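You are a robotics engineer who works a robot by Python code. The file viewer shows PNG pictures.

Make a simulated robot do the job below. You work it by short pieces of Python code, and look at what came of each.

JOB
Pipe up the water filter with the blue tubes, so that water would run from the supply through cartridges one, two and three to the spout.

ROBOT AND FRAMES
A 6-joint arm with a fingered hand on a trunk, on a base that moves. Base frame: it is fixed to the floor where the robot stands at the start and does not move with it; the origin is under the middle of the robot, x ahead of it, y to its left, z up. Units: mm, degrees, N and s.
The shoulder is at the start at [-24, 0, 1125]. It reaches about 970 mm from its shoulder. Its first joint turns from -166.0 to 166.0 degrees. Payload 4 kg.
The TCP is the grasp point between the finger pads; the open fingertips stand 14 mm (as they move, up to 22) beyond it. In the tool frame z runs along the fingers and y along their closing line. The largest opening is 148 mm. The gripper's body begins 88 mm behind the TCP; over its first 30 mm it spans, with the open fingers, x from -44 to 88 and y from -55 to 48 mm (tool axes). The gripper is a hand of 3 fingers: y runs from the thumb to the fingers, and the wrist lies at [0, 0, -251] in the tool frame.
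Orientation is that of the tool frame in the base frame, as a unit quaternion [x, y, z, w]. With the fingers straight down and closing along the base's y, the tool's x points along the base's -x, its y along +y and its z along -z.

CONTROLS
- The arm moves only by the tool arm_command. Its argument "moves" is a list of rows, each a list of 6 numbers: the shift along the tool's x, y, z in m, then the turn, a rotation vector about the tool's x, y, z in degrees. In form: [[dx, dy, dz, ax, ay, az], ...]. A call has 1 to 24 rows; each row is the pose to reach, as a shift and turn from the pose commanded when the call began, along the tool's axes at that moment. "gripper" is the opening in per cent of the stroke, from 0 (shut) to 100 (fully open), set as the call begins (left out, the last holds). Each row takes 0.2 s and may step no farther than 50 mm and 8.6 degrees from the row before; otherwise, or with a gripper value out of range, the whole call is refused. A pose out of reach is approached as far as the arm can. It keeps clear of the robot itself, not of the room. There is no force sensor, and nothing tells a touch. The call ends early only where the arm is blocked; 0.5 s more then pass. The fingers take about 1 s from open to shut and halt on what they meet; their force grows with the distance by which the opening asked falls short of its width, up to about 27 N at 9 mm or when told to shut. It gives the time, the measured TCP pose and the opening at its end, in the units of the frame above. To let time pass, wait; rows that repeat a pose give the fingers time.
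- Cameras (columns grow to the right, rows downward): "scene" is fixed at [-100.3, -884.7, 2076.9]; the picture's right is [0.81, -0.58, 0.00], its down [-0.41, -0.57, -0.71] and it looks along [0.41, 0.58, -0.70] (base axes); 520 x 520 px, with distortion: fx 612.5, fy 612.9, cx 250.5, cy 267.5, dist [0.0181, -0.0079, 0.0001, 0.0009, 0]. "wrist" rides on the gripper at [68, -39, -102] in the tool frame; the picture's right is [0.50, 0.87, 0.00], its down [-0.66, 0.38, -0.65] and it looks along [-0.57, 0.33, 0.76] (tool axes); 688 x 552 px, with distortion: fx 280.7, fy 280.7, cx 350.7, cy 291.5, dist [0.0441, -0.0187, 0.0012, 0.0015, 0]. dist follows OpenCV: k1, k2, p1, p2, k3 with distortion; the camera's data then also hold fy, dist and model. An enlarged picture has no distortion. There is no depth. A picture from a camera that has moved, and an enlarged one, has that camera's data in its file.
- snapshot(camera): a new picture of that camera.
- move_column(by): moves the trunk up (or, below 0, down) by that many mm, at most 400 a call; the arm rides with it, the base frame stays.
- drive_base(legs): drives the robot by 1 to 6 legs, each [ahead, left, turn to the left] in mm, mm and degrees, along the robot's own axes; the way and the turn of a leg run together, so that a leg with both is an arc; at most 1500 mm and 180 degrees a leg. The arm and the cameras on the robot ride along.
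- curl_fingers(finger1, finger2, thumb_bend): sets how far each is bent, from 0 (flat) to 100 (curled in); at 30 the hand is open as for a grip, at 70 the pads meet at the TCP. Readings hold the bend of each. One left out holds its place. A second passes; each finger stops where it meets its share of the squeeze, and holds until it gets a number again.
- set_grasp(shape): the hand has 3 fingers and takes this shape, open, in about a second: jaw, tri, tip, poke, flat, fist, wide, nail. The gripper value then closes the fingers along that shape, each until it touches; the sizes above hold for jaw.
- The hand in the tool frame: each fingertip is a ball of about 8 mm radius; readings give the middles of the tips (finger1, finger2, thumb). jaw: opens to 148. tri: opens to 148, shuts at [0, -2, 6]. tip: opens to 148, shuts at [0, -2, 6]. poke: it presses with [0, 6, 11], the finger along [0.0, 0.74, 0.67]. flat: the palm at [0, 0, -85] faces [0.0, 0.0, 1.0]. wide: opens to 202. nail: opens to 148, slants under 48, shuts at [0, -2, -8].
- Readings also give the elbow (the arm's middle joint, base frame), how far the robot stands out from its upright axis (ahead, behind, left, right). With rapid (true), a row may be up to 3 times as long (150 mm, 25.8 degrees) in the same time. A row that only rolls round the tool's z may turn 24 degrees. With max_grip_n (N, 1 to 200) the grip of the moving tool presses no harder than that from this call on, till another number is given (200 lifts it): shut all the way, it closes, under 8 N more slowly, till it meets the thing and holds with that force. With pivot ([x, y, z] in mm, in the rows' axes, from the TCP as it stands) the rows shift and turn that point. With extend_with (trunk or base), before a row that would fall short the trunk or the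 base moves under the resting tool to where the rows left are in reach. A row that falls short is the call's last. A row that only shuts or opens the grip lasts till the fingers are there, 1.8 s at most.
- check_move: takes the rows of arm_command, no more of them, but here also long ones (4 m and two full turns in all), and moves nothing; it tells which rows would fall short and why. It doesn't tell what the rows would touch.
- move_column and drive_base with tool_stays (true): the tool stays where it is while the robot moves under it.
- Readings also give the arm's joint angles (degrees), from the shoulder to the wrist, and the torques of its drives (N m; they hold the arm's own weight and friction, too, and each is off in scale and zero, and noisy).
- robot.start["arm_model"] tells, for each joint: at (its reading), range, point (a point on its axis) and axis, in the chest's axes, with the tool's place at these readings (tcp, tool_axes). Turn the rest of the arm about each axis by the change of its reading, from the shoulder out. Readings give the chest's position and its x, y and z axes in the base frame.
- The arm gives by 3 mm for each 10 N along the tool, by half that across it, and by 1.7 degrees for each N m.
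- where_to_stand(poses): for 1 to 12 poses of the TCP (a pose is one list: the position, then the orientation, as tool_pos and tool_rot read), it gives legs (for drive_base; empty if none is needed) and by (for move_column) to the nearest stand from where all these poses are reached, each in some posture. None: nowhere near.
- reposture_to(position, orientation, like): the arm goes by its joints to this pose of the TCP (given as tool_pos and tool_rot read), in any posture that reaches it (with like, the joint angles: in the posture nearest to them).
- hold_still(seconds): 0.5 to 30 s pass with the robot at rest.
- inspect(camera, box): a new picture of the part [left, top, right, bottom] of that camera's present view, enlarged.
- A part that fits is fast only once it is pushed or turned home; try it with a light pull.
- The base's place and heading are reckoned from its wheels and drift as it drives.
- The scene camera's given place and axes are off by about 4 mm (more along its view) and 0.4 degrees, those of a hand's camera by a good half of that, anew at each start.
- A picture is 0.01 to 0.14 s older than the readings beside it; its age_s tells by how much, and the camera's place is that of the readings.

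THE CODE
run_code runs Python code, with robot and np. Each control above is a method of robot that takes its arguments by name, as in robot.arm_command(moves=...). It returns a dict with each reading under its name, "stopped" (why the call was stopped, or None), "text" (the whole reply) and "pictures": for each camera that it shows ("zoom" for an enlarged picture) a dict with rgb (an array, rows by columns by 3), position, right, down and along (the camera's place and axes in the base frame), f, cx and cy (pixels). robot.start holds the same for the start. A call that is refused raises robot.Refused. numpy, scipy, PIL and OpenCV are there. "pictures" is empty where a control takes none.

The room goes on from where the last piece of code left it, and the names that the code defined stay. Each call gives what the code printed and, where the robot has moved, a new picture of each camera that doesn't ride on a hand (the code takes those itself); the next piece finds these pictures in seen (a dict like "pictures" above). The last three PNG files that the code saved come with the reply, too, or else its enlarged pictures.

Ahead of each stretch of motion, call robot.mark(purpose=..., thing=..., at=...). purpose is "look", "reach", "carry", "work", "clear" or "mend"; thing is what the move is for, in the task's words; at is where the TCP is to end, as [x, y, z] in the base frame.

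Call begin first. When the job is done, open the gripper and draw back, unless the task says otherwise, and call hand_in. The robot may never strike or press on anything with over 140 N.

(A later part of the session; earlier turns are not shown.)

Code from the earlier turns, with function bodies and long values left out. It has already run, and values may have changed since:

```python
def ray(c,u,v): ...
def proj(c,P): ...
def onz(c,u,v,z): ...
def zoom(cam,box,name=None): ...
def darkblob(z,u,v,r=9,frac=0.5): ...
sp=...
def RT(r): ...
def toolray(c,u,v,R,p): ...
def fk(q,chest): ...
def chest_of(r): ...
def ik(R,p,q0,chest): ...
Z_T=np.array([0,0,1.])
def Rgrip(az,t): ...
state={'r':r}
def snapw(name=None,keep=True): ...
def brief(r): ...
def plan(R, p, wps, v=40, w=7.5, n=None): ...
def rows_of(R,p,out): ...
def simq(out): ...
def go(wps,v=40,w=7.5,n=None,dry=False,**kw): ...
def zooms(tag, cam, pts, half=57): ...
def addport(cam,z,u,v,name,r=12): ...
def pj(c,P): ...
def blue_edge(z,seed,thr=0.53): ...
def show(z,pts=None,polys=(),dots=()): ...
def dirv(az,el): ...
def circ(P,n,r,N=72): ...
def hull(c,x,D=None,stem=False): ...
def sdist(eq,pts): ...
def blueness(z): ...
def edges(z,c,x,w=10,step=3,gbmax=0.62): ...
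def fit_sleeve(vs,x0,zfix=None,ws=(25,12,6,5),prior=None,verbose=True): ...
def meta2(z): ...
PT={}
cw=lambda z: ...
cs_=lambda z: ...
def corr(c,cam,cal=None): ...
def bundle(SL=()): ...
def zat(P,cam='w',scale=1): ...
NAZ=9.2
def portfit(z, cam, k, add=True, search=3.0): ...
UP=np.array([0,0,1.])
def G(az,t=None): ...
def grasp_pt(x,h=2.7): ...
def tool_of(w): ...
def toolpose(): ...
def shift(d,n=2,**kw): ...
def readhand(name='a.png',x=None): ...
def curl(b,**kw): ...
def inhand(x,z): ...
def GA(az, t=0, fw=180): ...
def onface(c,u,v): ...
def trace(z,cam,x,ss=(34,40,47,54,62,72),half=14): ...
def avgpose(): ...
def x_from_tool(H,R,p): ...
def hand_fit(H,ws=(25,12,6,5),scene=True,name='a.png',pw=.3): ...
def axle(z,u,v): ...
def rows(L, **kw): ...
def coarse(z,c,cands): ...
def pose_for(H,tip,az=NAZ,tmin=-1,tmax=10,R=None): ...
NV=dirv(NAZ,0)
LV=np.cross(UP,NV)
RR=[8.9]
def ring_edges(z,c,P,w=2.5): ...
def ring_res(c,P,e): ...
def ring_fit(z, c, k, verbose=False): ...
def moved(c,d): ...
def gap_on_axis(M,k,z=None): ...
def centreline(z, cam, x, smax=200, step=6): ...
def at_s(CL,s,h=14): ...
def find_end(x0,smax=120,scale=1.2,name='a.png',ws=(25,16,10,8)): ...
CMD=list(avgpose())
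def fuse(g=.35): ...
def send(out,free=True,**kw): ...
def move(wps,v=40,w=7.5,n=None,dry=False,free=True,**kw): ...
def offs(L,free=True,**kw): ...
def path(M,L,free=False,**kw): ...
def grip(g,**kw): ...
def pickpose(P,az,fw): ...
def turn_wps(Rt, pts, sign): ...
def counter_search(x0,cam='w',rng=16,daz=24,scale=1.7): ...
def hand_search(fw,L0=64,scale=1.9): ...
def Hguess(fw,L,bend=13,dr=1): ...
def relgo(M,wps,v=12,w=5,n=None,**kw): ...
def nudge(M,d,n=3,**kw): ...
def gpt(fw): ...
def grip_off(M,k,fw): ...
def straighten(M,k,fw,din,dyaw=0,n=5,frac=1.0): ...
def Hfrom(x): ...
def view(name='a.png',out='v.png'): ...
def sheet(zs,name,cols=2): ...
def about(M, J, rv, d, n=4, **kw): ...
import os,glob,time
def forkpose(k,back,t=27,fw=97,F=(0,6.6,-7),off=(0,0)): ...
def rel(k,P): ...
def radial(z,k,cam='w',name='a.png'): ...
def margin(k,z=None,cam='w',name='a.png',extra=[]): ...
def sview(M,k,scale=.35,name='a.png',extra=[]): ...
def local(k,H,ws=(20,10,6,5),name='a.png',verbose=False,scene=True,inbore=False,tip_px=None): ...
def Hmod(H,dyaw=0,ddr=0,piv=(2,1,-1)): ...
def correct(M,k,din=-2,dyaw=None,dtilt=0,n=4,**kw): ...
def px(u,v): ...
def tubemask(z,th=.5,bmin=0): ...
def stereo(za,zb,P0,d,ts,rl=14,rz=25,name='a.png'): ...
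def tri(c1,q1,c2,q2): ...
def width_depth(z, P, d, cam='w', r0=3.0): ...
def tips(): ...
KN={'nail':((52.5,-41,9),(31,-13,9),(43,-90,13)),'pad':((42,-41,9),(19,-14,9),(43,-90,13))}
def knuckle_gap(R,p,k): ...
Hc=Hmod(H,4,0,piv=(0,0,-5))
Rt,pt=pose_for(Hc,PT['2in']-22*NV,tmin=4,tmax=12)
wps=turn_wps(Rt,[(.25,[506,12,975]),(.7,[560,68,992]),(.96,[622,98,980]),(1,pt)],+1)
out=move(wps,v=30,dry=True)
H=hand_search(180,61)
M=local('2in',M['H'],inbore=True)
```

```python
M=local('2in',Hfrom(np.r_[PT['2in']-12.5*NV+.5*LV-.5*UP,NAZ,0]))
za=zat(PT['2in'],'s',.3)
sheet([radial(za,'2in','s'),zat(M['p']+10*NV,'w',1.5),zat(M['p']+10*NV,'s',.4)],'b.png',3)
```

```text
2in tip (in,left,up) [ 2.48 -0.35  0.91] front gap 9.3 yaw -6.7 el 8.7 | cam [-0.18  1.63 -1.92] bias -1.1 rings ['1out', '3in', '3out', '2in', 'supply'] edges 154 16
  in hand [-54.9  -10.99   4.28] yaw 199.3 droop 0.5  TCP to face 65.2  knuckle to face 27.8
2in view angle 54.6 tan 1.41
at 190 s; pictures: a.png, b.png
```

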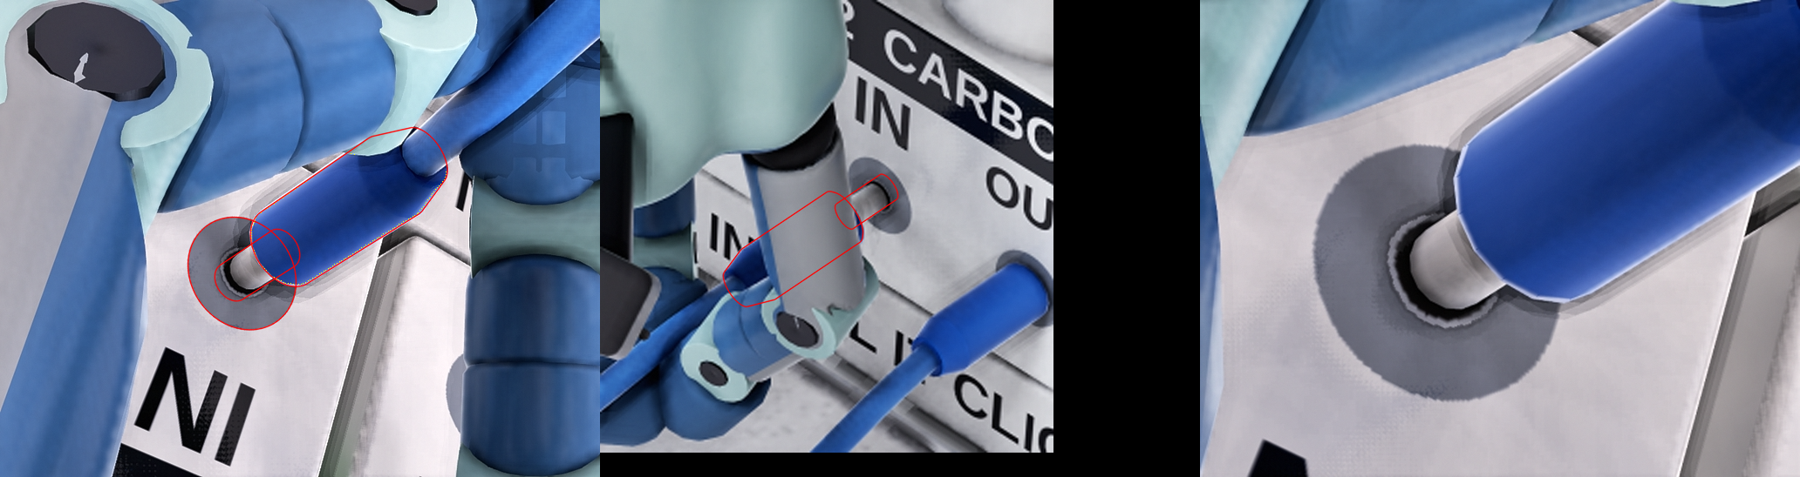

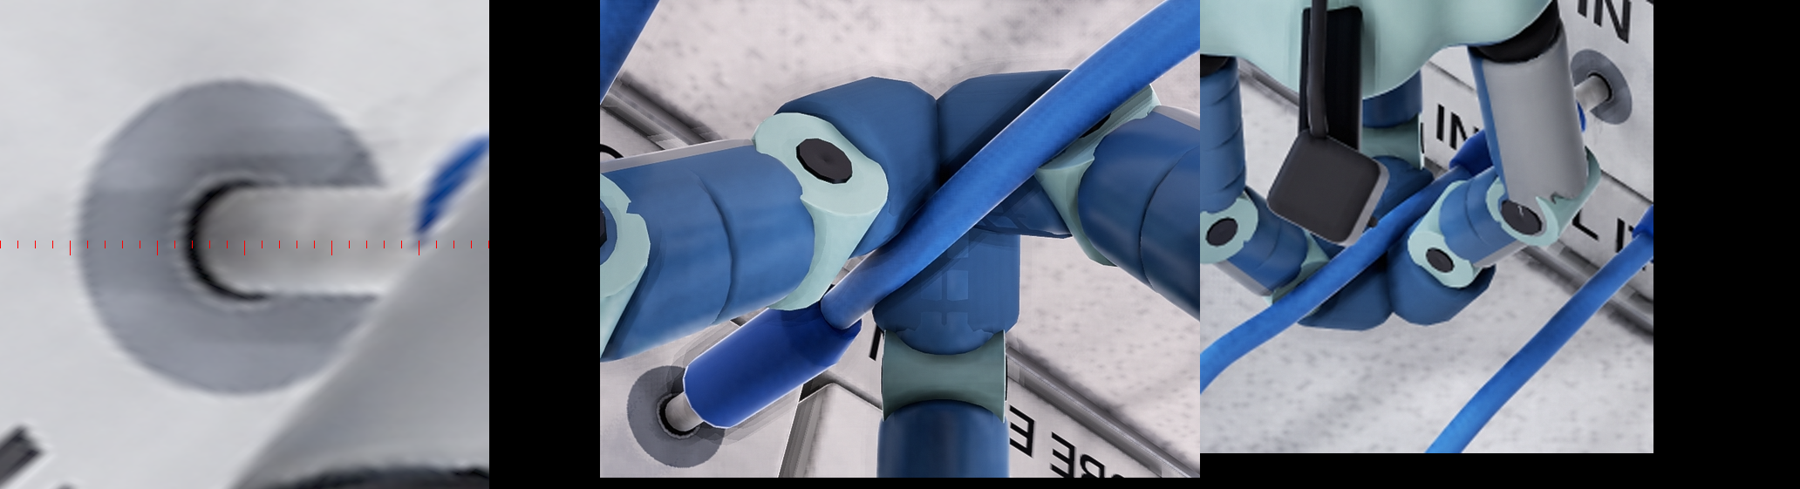

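```python
robot.mark(purpose='mend',thing='blue tube',at=[float(v) for v in CMD[1]-3*NV])
g=M['p']+M['R']@np.array([0,-1,-7.])
r=about(M,g,-5*LV-4*UP,(-3,-1,0),n=3)
M=local('2in',Hfrom(np.r_[PT['2in']-9.5*NV,NAZ-2,3]),inbore=True)
print(rel('2in',M['p']+M['R']@np.array([0,-1,-7.])))
sheet([zat(M['p']+10*NV,'w',1.5),zat(M['p']+10*NV,'s',.4)],'b.png',3)
```

```text
{'stopped': None, 'clock': 190.8, 'tool_pos': [683.4, 106.6, 962.2], 'bend': [71.0, 71.0, 71.0], 'fingertips': [[5.4, 3.8, 3.7], [-4.0, 4.7, 4.1], [0.0, -4.8, 3.9]], 'joint angles': [-11.4, 22.4, 0.0, 78.5, -5.4, 54.3, -94.0], 'joint torques': [0.07, -17.22, 0.22, -10.32, -0.37, -1.02, 0.02]}
cmd [683.63 106.52 961.66] reading-cmd [ 0.23  0.82 -0.05] opening 0.0
2in tip (in,left,up) [ 2.96 -0.    0.11] front gap 9.0 yaw 0.2 el 1.6 | cam [-0.81  0.96 -1.05] bias -1.4 rings ['1out', '3in', '2in', 'supply'] edges 97 42
  in hand [-56.63  -8.38   8.86] yaw 188.1 droop 12.2  TCP to face 66.7  knuckle to face 31.3
2in view angle 31.4 tan 0.61
[-68.27  -0.73   1.53]
at 191 s; pictures: scene, a.png, b.png
```

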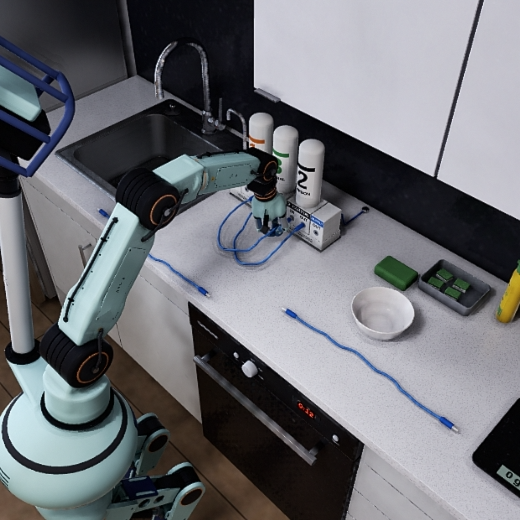

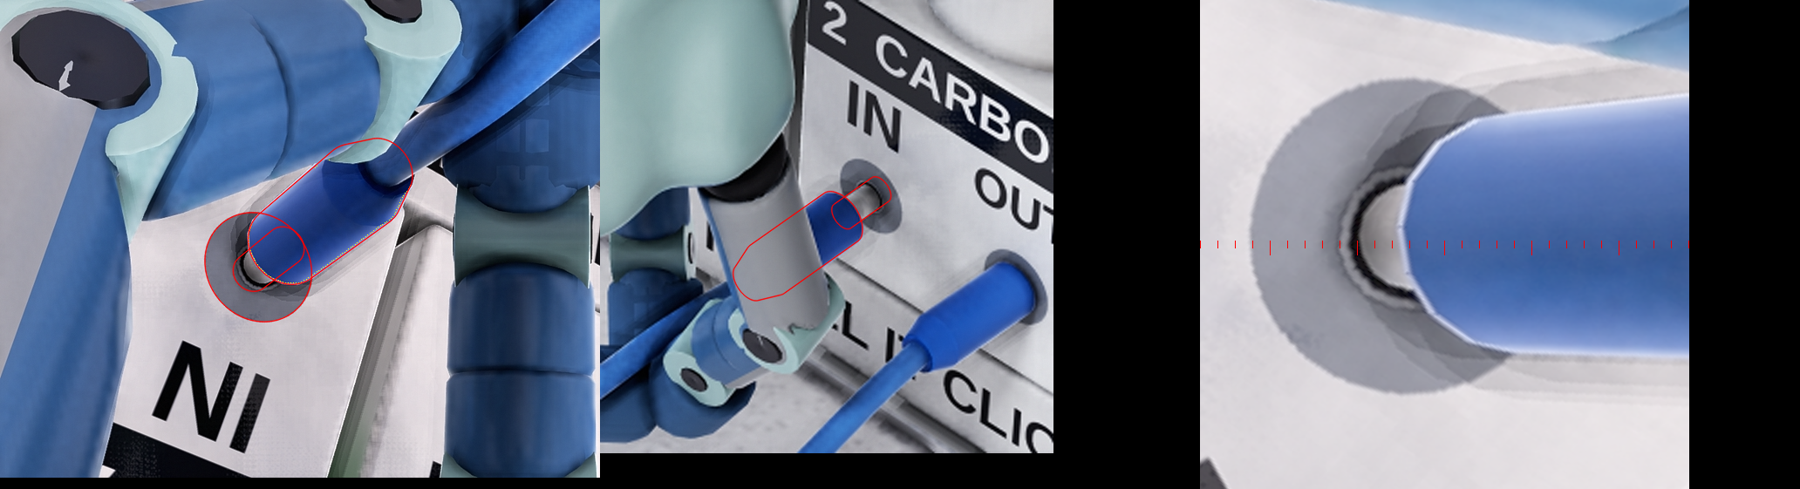

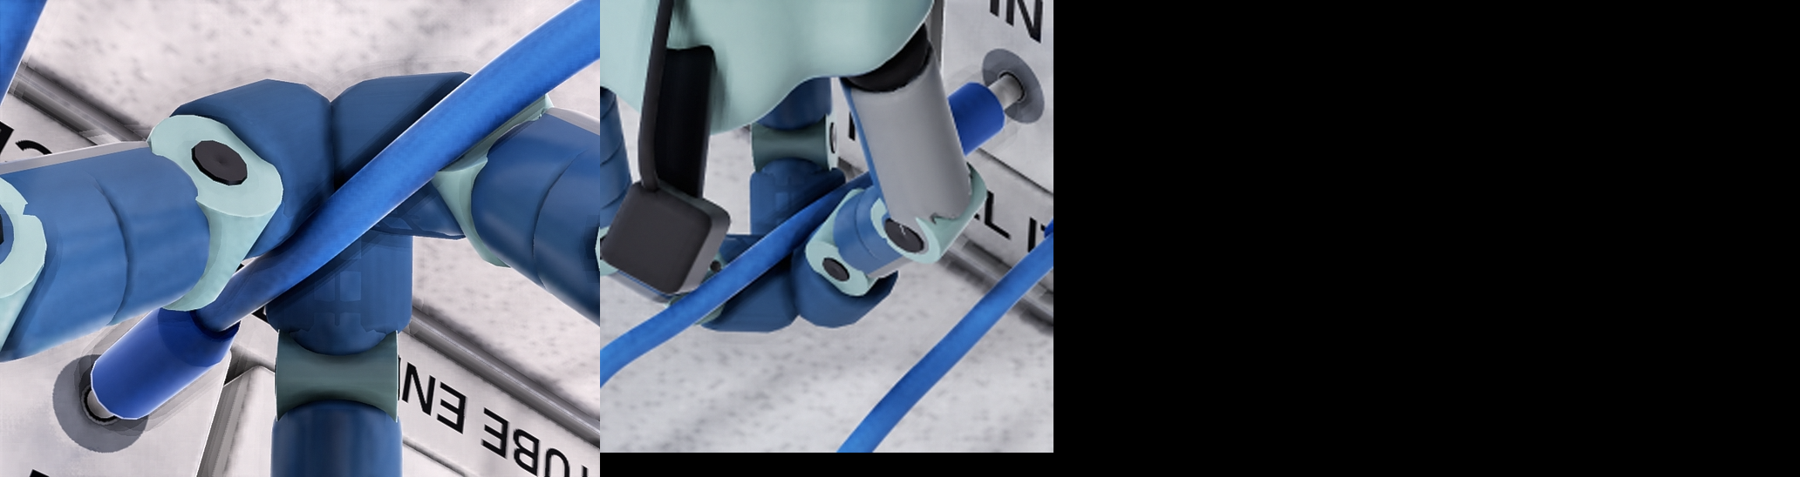

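```python
robot.mark(purpose='work',thing='blue tube',at=[float(v) for v in CMD[1]+16*NV])
g=M['p']+M['R']@np.array([0,-1,-7.])
r=about(M,g,-3*LV-1*UP,(6,0,0),n=4)
M=local('2in',Hfrom(np.r_[PT['2in']-7*NV,NAZ,0]),inbore=True)
print(rel('2in',M['p']+M['R']@np.array([0,-1,-7.])))
```

```text
{'stopped': None, 'clock': 192.2, 'tool_pos': [689.6, 107.1, 961.2], 'bend': [71.0, 71.0, 71.0], 'fingertips': [[5.4, 3.8, 3.7], [-4.7, 3.1, 4.0], [0.0, -4.8, 3.9]], 'joint angles': [-11.4, 21.6, 0.0, 80.3, -6.0, 50.3, -92.1], 'joint torques': [-0.9, -16.91, 0.21, -10.45, -0.39, -0.63, -0.04]}
cmd [689.93 107.51 961.75] reading-cmd [ 0.74  0.67 -0.52] opening 0.0
2in tip (in,left,up) [2.94 0.25 0.01] front gap 9.0 yaw 3.2 el -3.3 | cam [-0.95  0.54 -0.78] bias -0.4 rings ['1out', '3in', '2in', 'supply'] edges 43 36
  in hand [-49.65  -6.35   9.17] yaw 183.2 droop 19.8  TCP to face 59.6  knuckle to face 26.0
2in view angle 30.5 tan 0.59
[-61.5   -0.9    1.89]
at 192 s; pictures: scene, a.png
```

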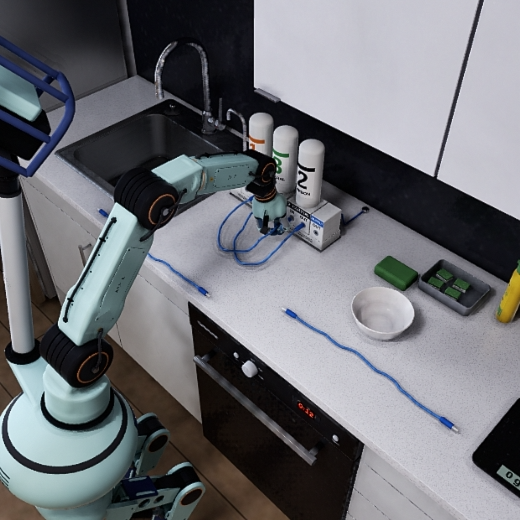

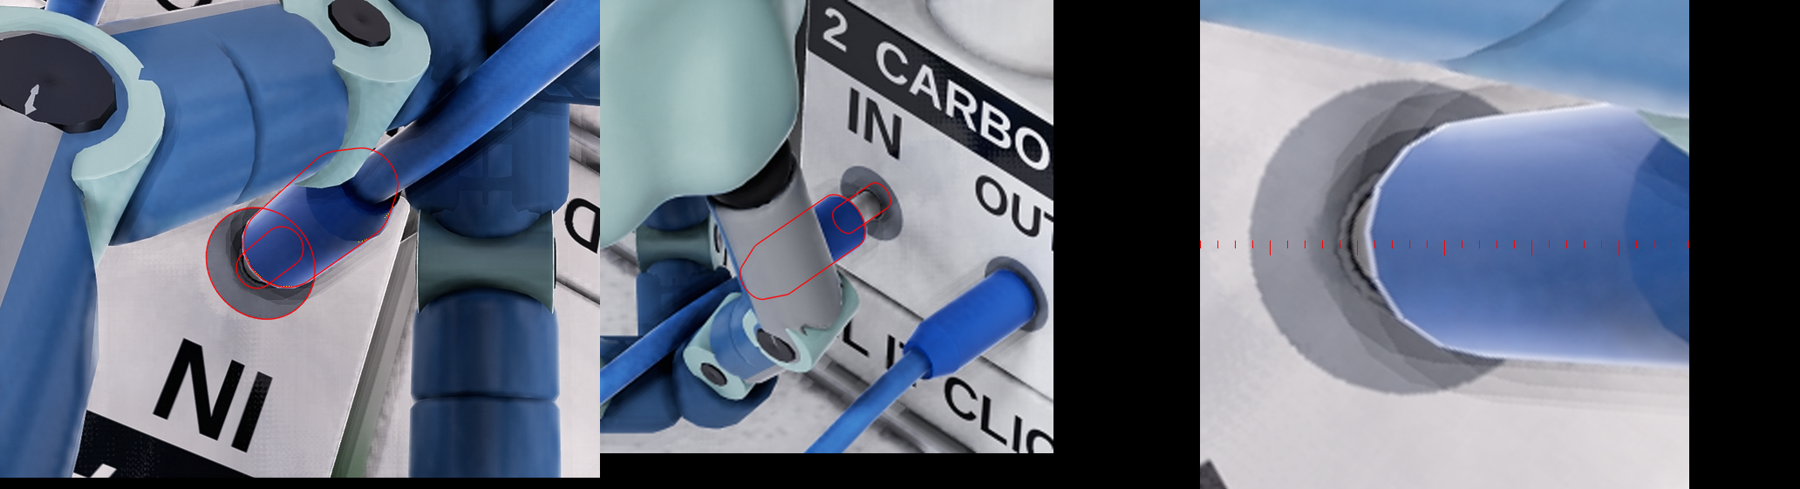

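```python
robot.mark(purpose='mend',thing='blue tube',at=[float(v) for v in CMD[1]])
r=robot.curl_fingers(finger1=60,finger2=67,thumb_bend=67);state['r']=r;brief(r)
time.sleep(.4);T=tips();print(T.round(1))
M=local('2in',Hfrom(np.r_[PT['2in']-8*NV,NAZ+2,0]),inbore=True)
print([rel('2in',M['p']+M['R']@t) for t in T],'rear',rel('2in',M['x'][:3]-29.7*dirv(M['x'][3],M['x'][4])))
sheet([zat(M['p']+10*NV,'w',1.5),zat(M['p']+20*NV,'s',.4)],'b.png',2)
```

```text
{'stopped': None, 'clock': 193.4, 'tool_pos': [689.9, 107.0, 961.3], 'bend': [61.0, 67.0, 68.0], 'fingertips': [[21.3, 12.0, 5.8], [-11.7, 6.9, 6.1], [-0.1, -12.4, 5.8]], 'joint angles': [-11.4, 21.7, 0.0, 80.2, -6.0, 50.4, -92.1], 'joint torques': [-0.22, -17.16, 0.27, -9.15, -0.32, -0.34, -0.03]}
[[ 20.4  11.6   6.5]
 [-12.9   6.    6.3]
 [ -0.7 -13.3   6.1]]
2in tip (in,left,up) [2.75 0.06 0.12] front gap 9.2 yaw 4.5 el 2.3 | cam [-1.14  0.61 -1.02] bias -1.1 rings ['1out', '3in', '2in', 'supply'] edges 97 29
  in hand [-49.01  -6.58  10.15] yaw 182.2 droop 14.3  TCP to face 59.5  knuckle to face 25.9
2in view angle 30.5 tan 0.59
[array([-78.27,   8.44, -17.6 ]), array([-46.02,   7.15,  -7.71]), array([-55.55, -13.57,  -9.65])] rear [-38.79  -3.17  -1.54]
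at 193 s; pictures: scene, a.png, b.png
```

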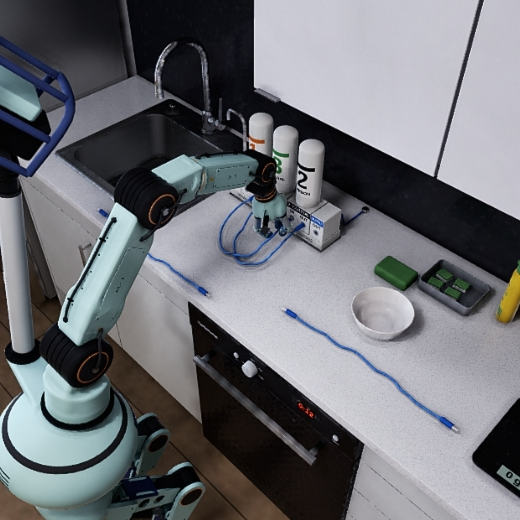

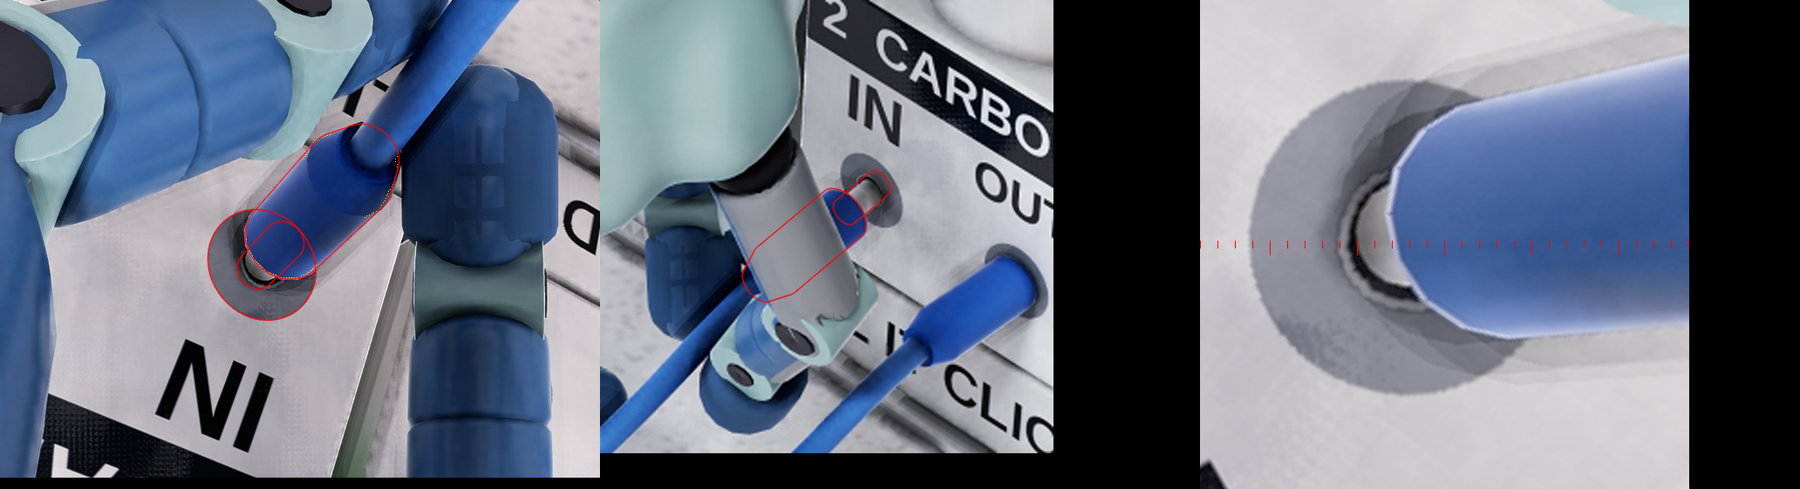

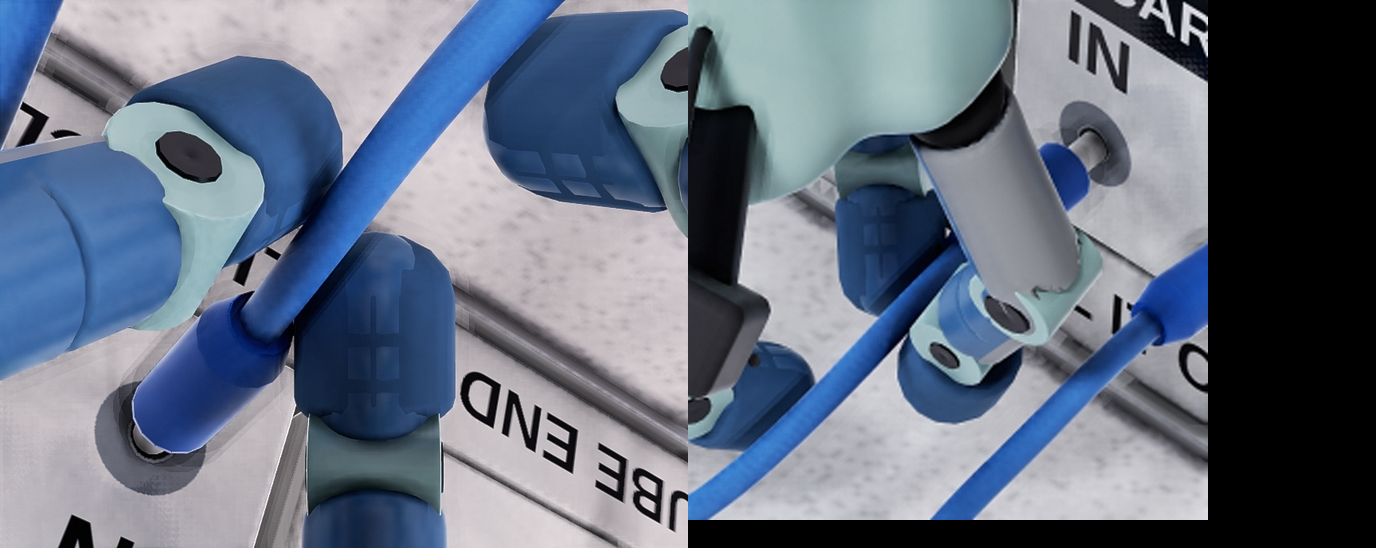

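```python
Ft=(T[1]+T[2])/2
Rf,pf=forkpose('2in',45,t=17,fw=204,F=Ft,off=(-.5,0))
print(rel('2in',M['p']),rel('2in',pf),knuckle_gap(Rf,pf,'2in'))
robot.mark(purpose='mend',thing='blue tube',at=[float(v) for v in pf])
r=relgo(M,[(Rf,pf)],v=6,w=6)
def forkview(k,x0,i=(1,2)):
    M=local(k,Hfrom(x0),inbore=True);T=np.array(state['r']['fingertips'])
    print('tips',[rel(k,M['p']+M['R']@t).round(1) for t in T],'rear',rel(k,M['x'][:3]-29.7*dirv(M['x'][3],M['x'][4])))
    sheet([zat(M['p']+10*NV,'w',1.5),zat(M['p']+20*NV,'s',.4)],'b.png',2);return M
M=forkview('2in',np.r_[PT['2in']-9*NV,NAZ+1,-2])
```

```text
[-59.47  -0.23  -4.91] [-54.21   0.08   3.68] 29.14794145404379
{'stopped': None, 'clock': 194.8, 'tool_pos': [696.3, 108.7, 972.2], 'bend': [60.0, 67.0, 68.0], 'fingertips': [[22.7, 13.2, 5.0], [-11.7, 6.9, 6.1], [-0.1, -12.4, 5.8]], 'joint angles': [-10.4, 21.8, 0.0, 78.3, -2.8, 51.7, -112.0], 'joint torques': [0.04, -17.4, 0.26, -9.75, -0.04, -0.63, -0.02]}
cmd [695.04 108.67 970.36] reading-cmd [1.4  0.79 1.28] opening 20.2
2in tip (in,left,up) [3.74 0.08 0.12] front gap 8.2 yaw 1.3 el 2.9 | cam [-0.52  0.08 -0.93] bias 0.1 rings ['1out', '3out', '2in', '2out', 'supply'] edges 56 7
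  in hand [-38.85 -16.82  18.49] yaw 202.8 droop 14.1  TCP to face 54.1  knuckle to face 29.2
2in view angle 40.4 tan 0.85
tips [array([-77.6,   1.9,  -7.6]), array([-44.8,  10.3,   1.3]), array([-47.5, -12.1,   0.8])] rear [-37.9   -0.9   -1.95]
at 195 s; pictures: scene, a.png, b.png
```

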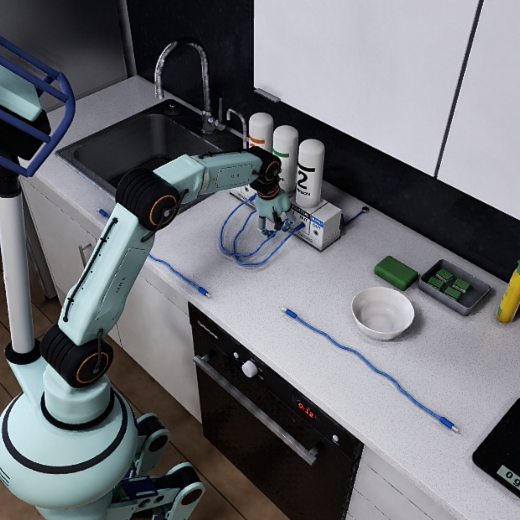

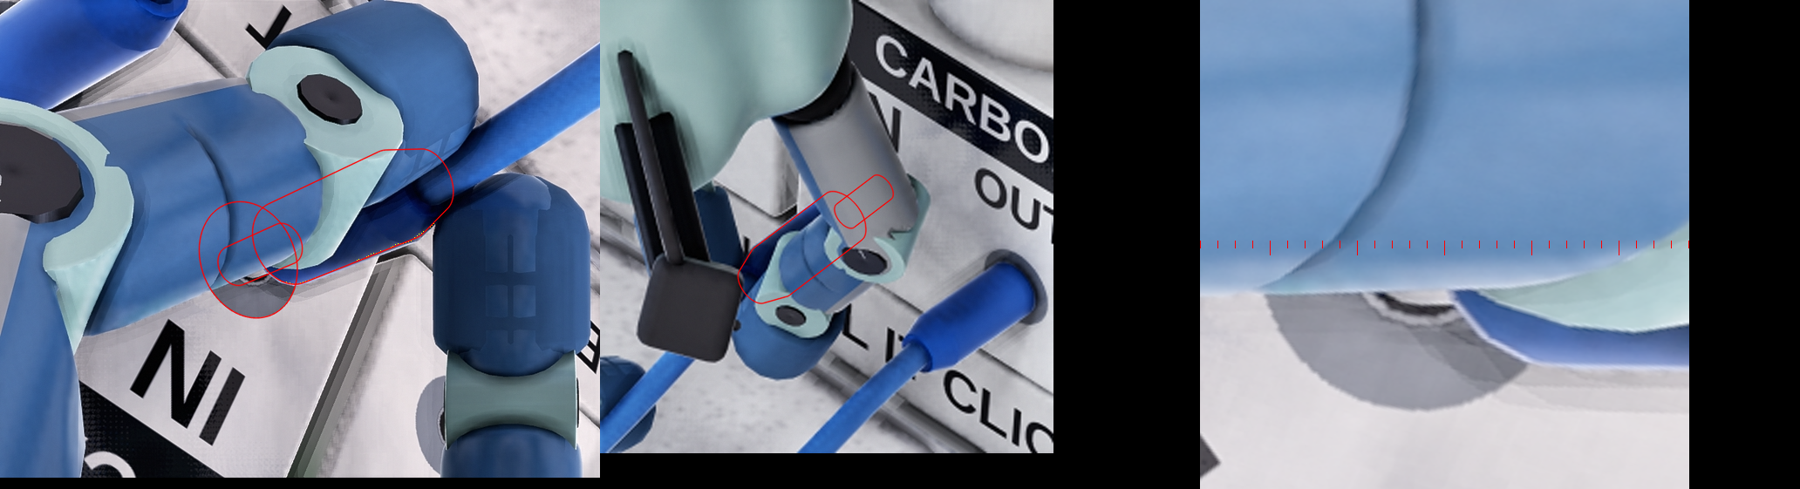

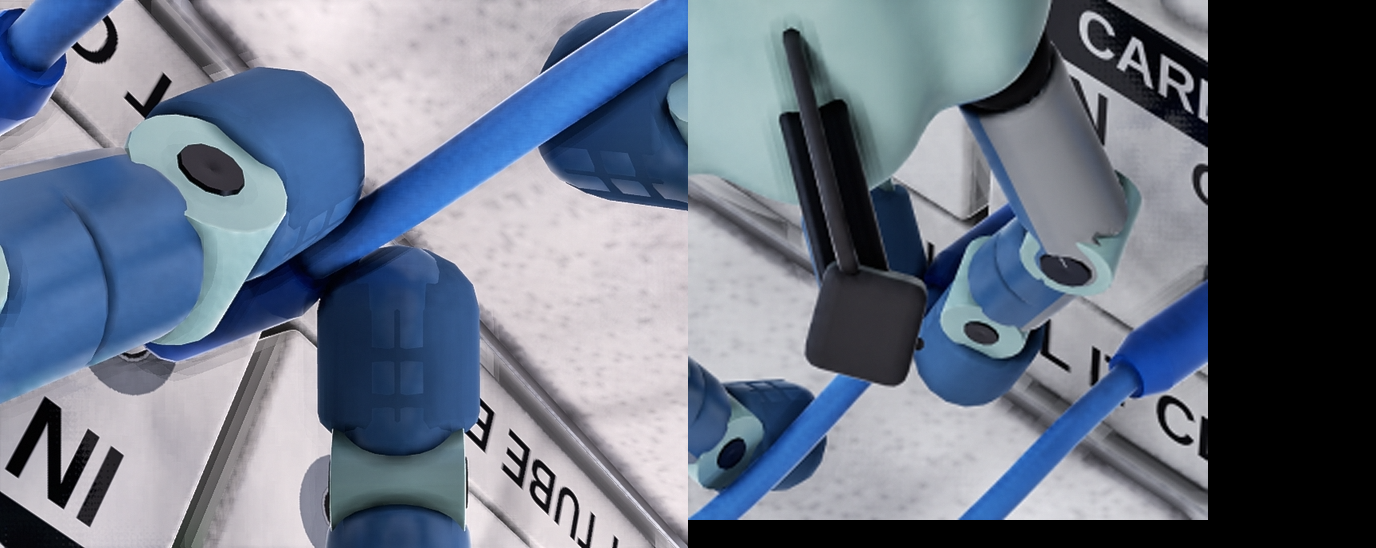

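```python
robot.mark(purpose='work',thing='blue tube',at=[float(v) for v in CMD[1]+19*NV])
r=path(M,[(1.5,.3,-1.5),(4,.5,-1.8),(7,.6,-1.6),(10,.7,-1.3),(13,.7,-1.2)],max_grip_n=200)
M=forkview('2in',np.r_[PT['2in']-4.5*NV,NAZ,1])
```

```text
{'stopped': None, 'clock': 196.2, 'tool_pos': [707.8, 110.6, 970.4], 'bend': [60.0, 66.0, 65.0], 'fingertips': [[22.7, 13.2, 5.0], [-13.0, 8.1, 6.1], [-0.2, -14.8, 5.3]], 'joint angles': [-10.4, 23.8, 0.0, 75.0, -2.8, 52.9, -112.0], 'joint torques': [-0.37, -17.36, 0.01, -10.49, -0.27, -1.09, -0.06]}
cmd [707.76 111.43 969.16] reading-cmd [-0.13 -0.86  0.39] opening 21.1
2in tip (in,left,up) [5.97 8.36 1.92] front gap 5.2 yaw 8.4 el 19.5 | cam [-0.16  2.02 -0.24] bias -4.8 rings ['1out', '3in', '2in', 'supply'] edges 37 0
  in hand [-33.77  -7.56  16.3 ] yaw 196.3 droop -2.5  TCP to face 42.4  knuckle to face 17.6
2in view angle 42.6 tan 0.92
tips [array([-65.9,   2.5,  -9. ]), array([-32.5,  12.5,   0.2]), array([-34.9, -13.7,   0.2])] rear [-32.91   2.64 -12.02]
at 196 s; pictures: scene, a.png, b.png
```

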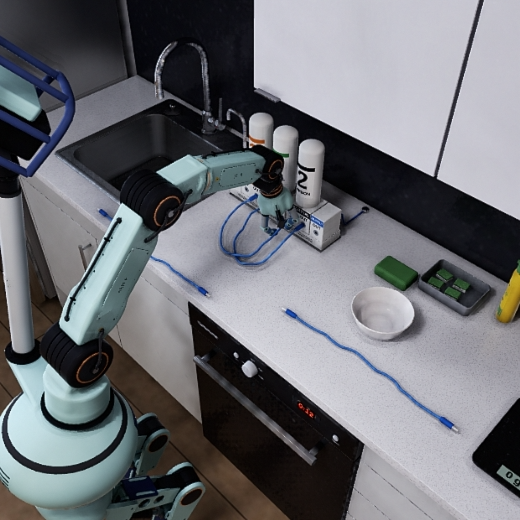

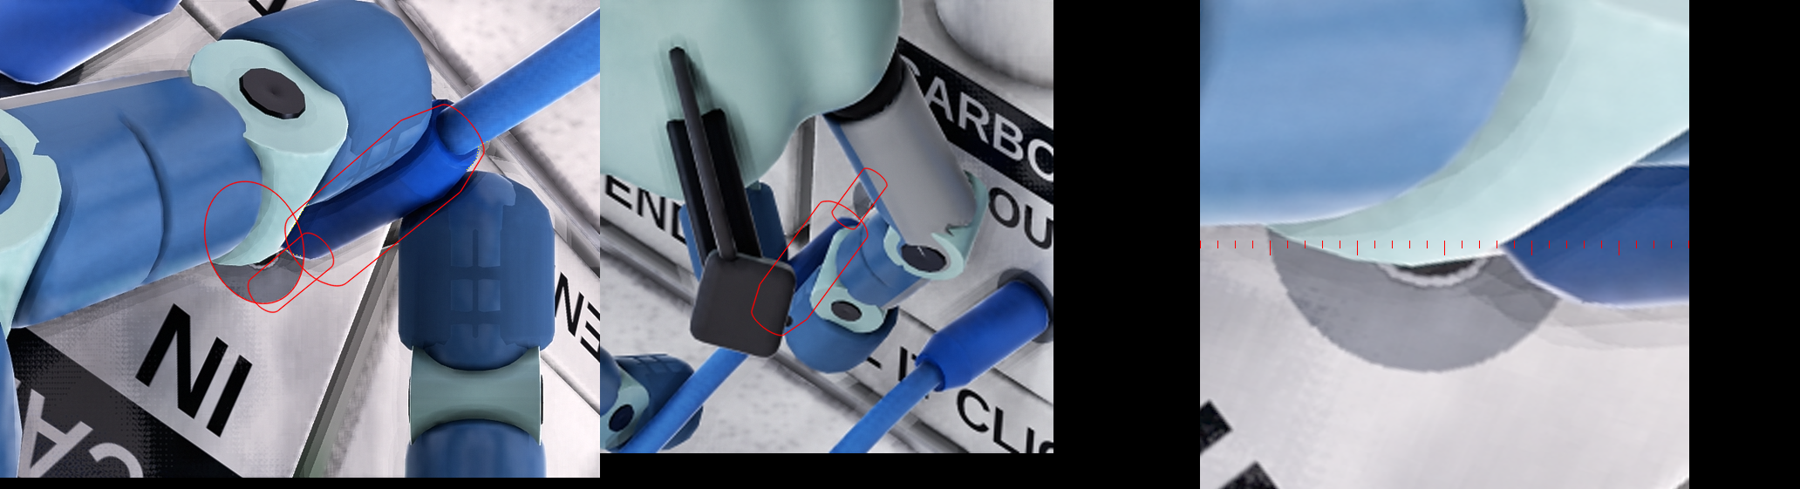

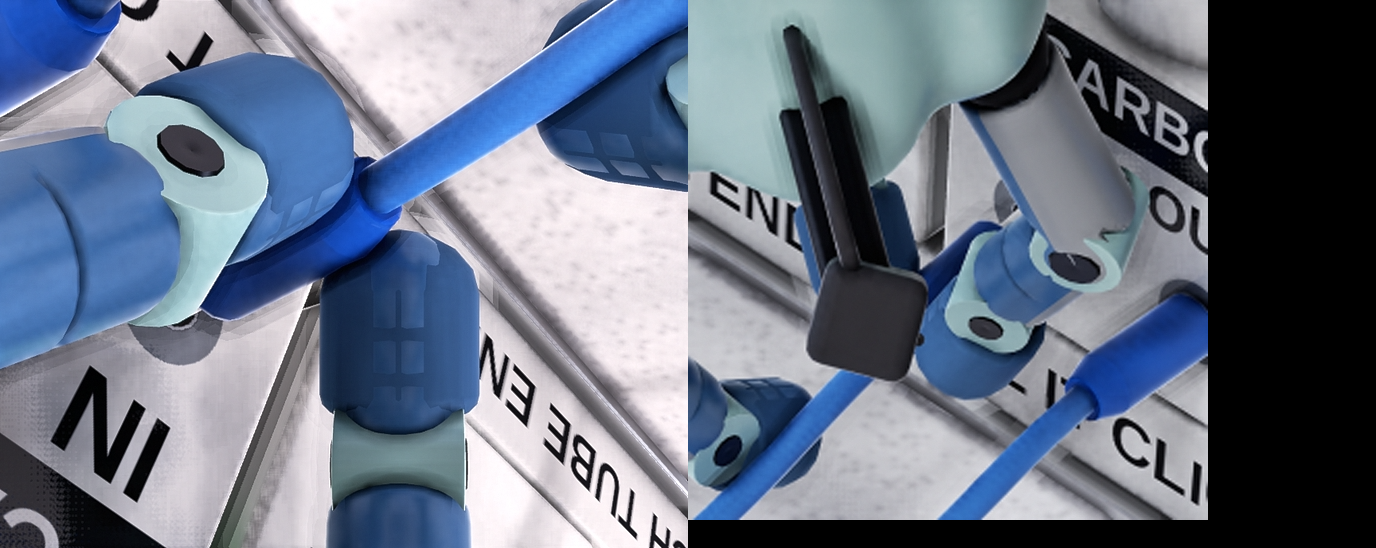

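```python
M=forkview('2in',np.r_[PT['2in']-9.5*NV-.7*UP,NAZ,5])
```

```text
2in tip (in,left,up) [6.02 9.91 2.2 ] front gap 4.9 yaw 11.0 el 22.1 | cam [-0.14  2.02 -0.24] bias 0.3 rings ['1out', '3in', '2in', 'supply'] edges 40 0
  in hand [-34.43  -6.68  16.6 ] yaw 193.9 droop -5.2  TCP to face 42.4  knuckle to face 17.6
2in view angle 42.6 tan 0.92
tips [array([-65.9,   2.5,  -9. ]), array([-32.5,  12.5,   0.2]), array([-34.9, -13.7,   0.2])] rear [-31.9    2.52 -13.49]
at 196 s; pictures: a.png, b.png
```

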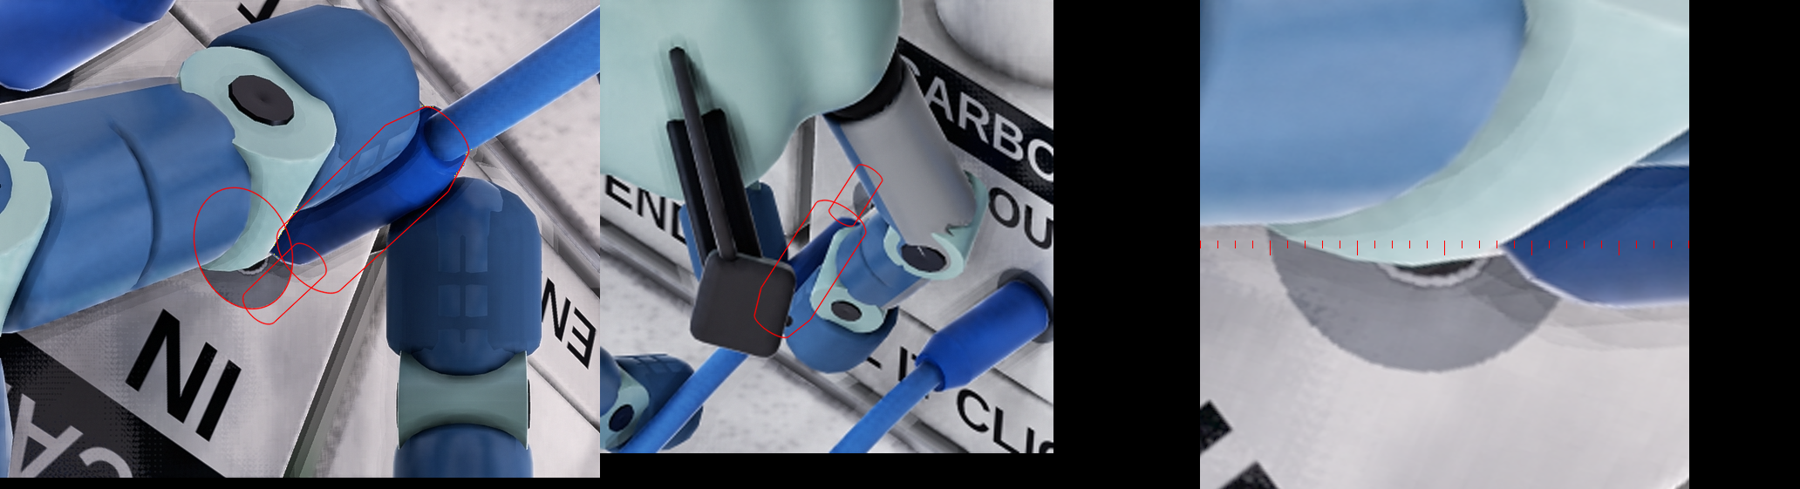

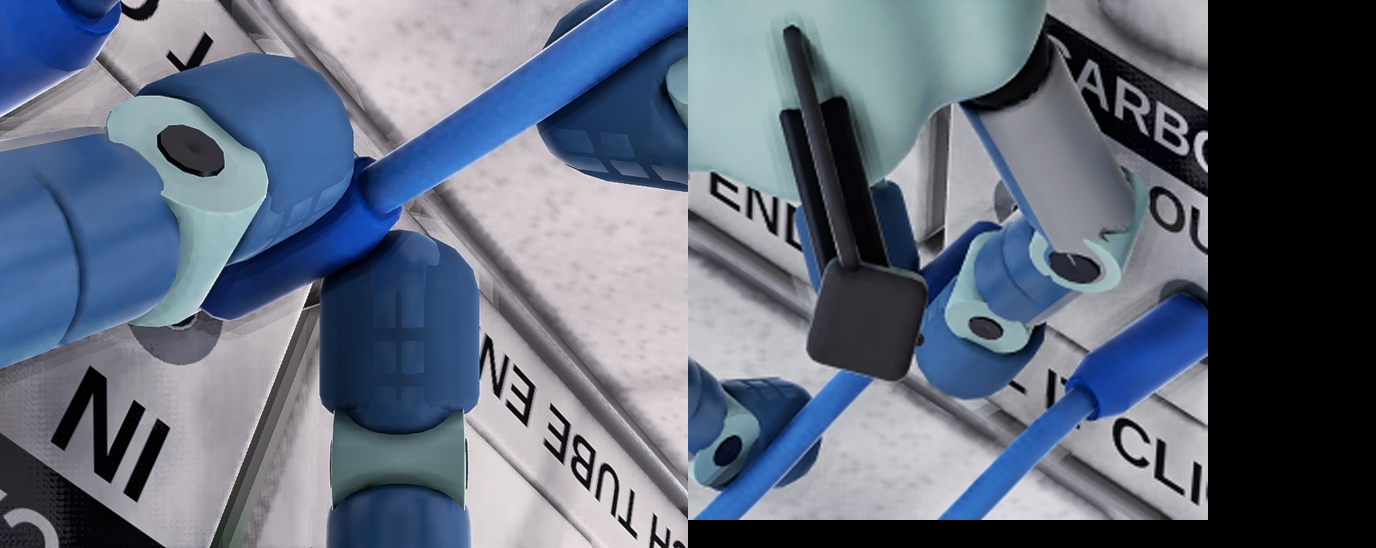

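```python
def camfix(z,M):
    R,p=toolpose();c=dict(corr(meta2(z),'w'));Q=M['R']@R.T
    c['position']=M['p']+Q@(c['position']-p)
    for kk in ('right','down','along'): c[kk]=Q@c[kk]
    return c
def scenefix(z,M,k):
    c=corr(meta2(z),'s');cs=corr(meta2(M['zs']),'s');of=[f[0]-PT[kk] for kk in sp if np.linalg.norm(PT[kk]-PT[k])<140 for f in [ring_fit(M['zs'],cs,kk)] if f]
    return moved(c,-np.median(of,0)) if of else c
za=zat(M['p']+10*NV,'w',1.5);zb=zat(M['p']+20*NV,'s',.4);ca=camfix(za,M);cb=scenefix(zb,M,'2in')
o,d=ray(ca,378,188);d=d/np.linalg.norm(d);ims=[]
for gp in (7,9,11):
    t=np.linspace(80,160,801);Q=o+np.outer(t,d);J=Q[np.argmin(np.abs(np.linalg.norm(Q-PT['2in'],axis=1)-29.7-gp)+(t>150)*9)]
    n=(PT['2in']-J)/np.linalg.norm(PT['2in']-J);x=np.r_[J+29.7*n,np.degrees(np.arctan2(n[1],n[0])),np.degrees(np.arcsin(n[2]))];print(gp,rel('2in',J),x[3]-NAZ,x[4])
    ims.append((show(za,None,[hull(ca,x)[0],pj(ca,circ(PT['2in'],NV,RR[0]))]),show(zb,None,[hull(cb,x)[0],pj(cb,circ(PT['2in'],NV,RR[0]))])))
sheet([i[0] for i in ims]+[i[1] for i in ims],'a.png',3)
```

```text
7 [-35.86  -0.56  -7.88] 0.8956547733272302 12.395505235634413
9 [-38.27  -2.42  -5.13] 3.61655564104438 7.626942464140335
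11 [-40.39  -4.05  -2.72] 5.727268427926212 3.837226358831571
at 196 s; pictures: a.png
```

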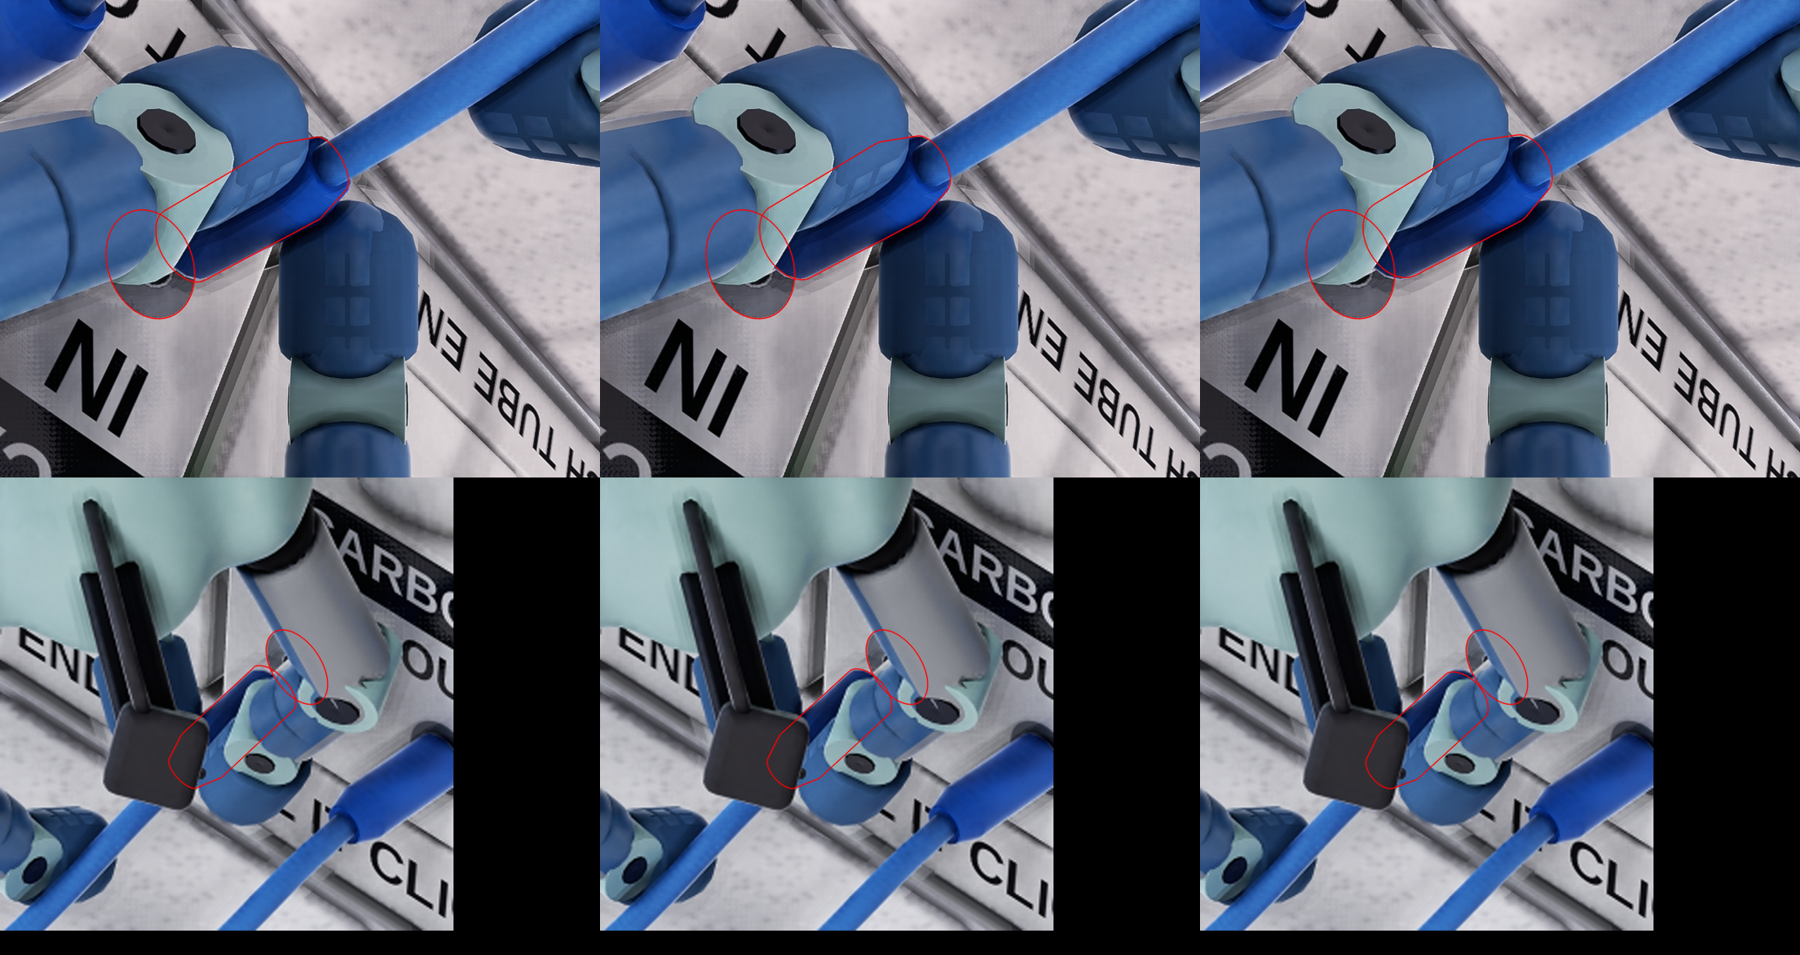

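```python
r=robot.curl_fingers(finger2=72,thumb_bend=72);state['r']=r;brief(r)
time.sleep(.3);T=tips();print(T.round(1))
za=zat(M['p']+10*NV,'w',1.5);zb=zat(M['p']+20*NV,'s',.4);ca=camfix(za,M);cb=scenefix(zb,M,'2in')
print([rel('2in',M['p']+M['R']@t).round(1) for t in T])
sheet([za,zb],'a.png',2)
```

```text
{'stopped': None, 'clock': 197.1, 'tool_pos': [710.0, 109.7, 970.1], 'bend': [59.0, 64.0, 71.0], 'fingertips': [[22.9, 16.5, 5.1], [-11.6, 13.1, 8.4], [0.2, -2.1, 3.7]], 'joint angles': [-10.4, 23.9, 0.0, 75.0, -2.8, 52.8, -111.8], 'joint torques': [-2.87, -16.64, 0.28, -8.77, 0.46, -0.22, -0.06]}
[[ 22.6  16.2   6.4]
 [-12.6  12.2   9.5]
 [ -0.7  -3.5   2.9]]
[array([-66.6,   5.2, -10.7]), array([-33.4,  16.1,  -3.7]), array([-39.6,  -3.2,   1.3])]
at 197 s; pictures: scene, a.png
```

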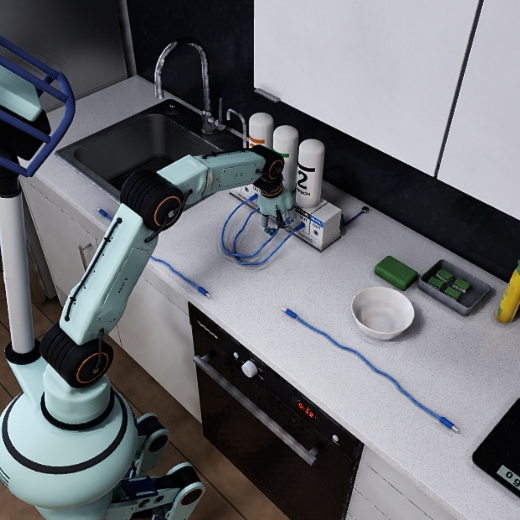

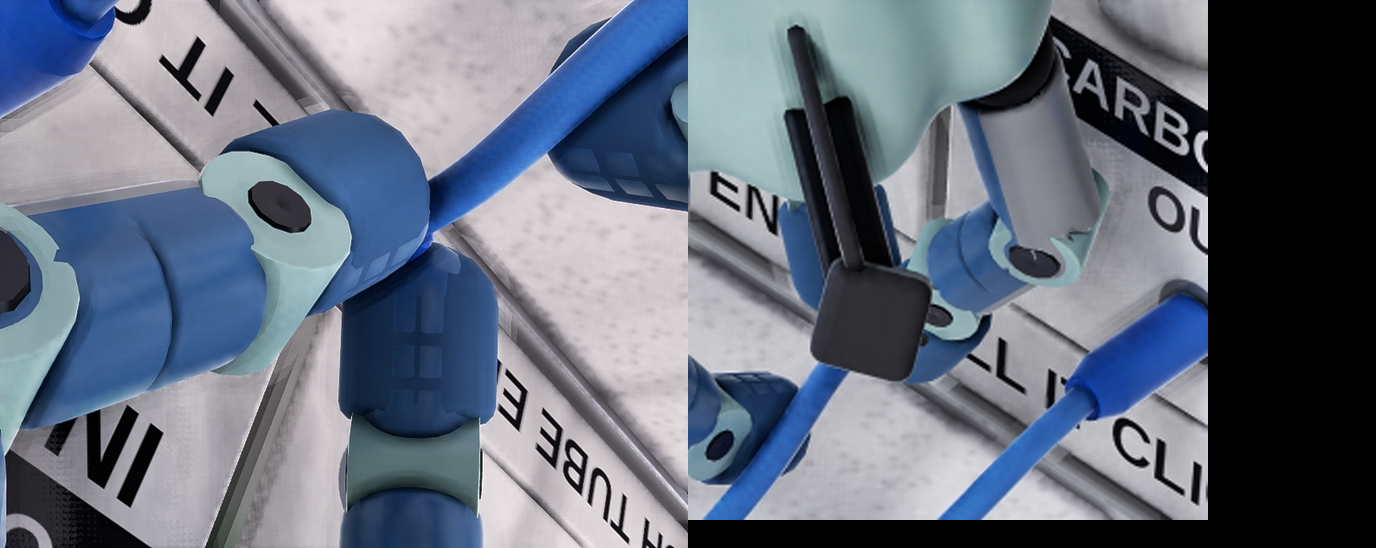

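```python
M=dict(M);R,p=toolpose();Mc=local('2in',M['H'],scene=False,name='c.png');M['R'],M['p'],M['zs']=Mc['R'],Mc['p'],Mc['zs']
za=zat(M['p']+0*NV,'w',1.2);ca=camfix(za,M);cw0=corr(meta2(za),'w')
zb=zat(M['p']-10*NV,'s',.4);cb=scenefix(zb,M,'2in')
sheet([za,zb],'a.png',2)
print([rel('2in',M['p']+M['R']@t).round(1) for t in T])
os.remove('c.png')
```

```text
2in tip (in,left,up) [ 7.    3.16 -1.45] front gap 3.9 yaw 15.5 el 19.6 | cam [-0.94  1.77 -0.35] bias -0.0 rings ['1out', '3in', '2out', 'supply'] edges 0 0
  in hand [-30.67 -12.63  19.76] yaw 189.4 droop -3.0  TCP to face 41.4  knuckle to face 16.5
[array([-65.6,   4.7, -10.5]), array([-32.4,  15.5,  -3.5]), array([-38.6,  -3.8,   1.5])]
at 197 s; pictures: a.png
```

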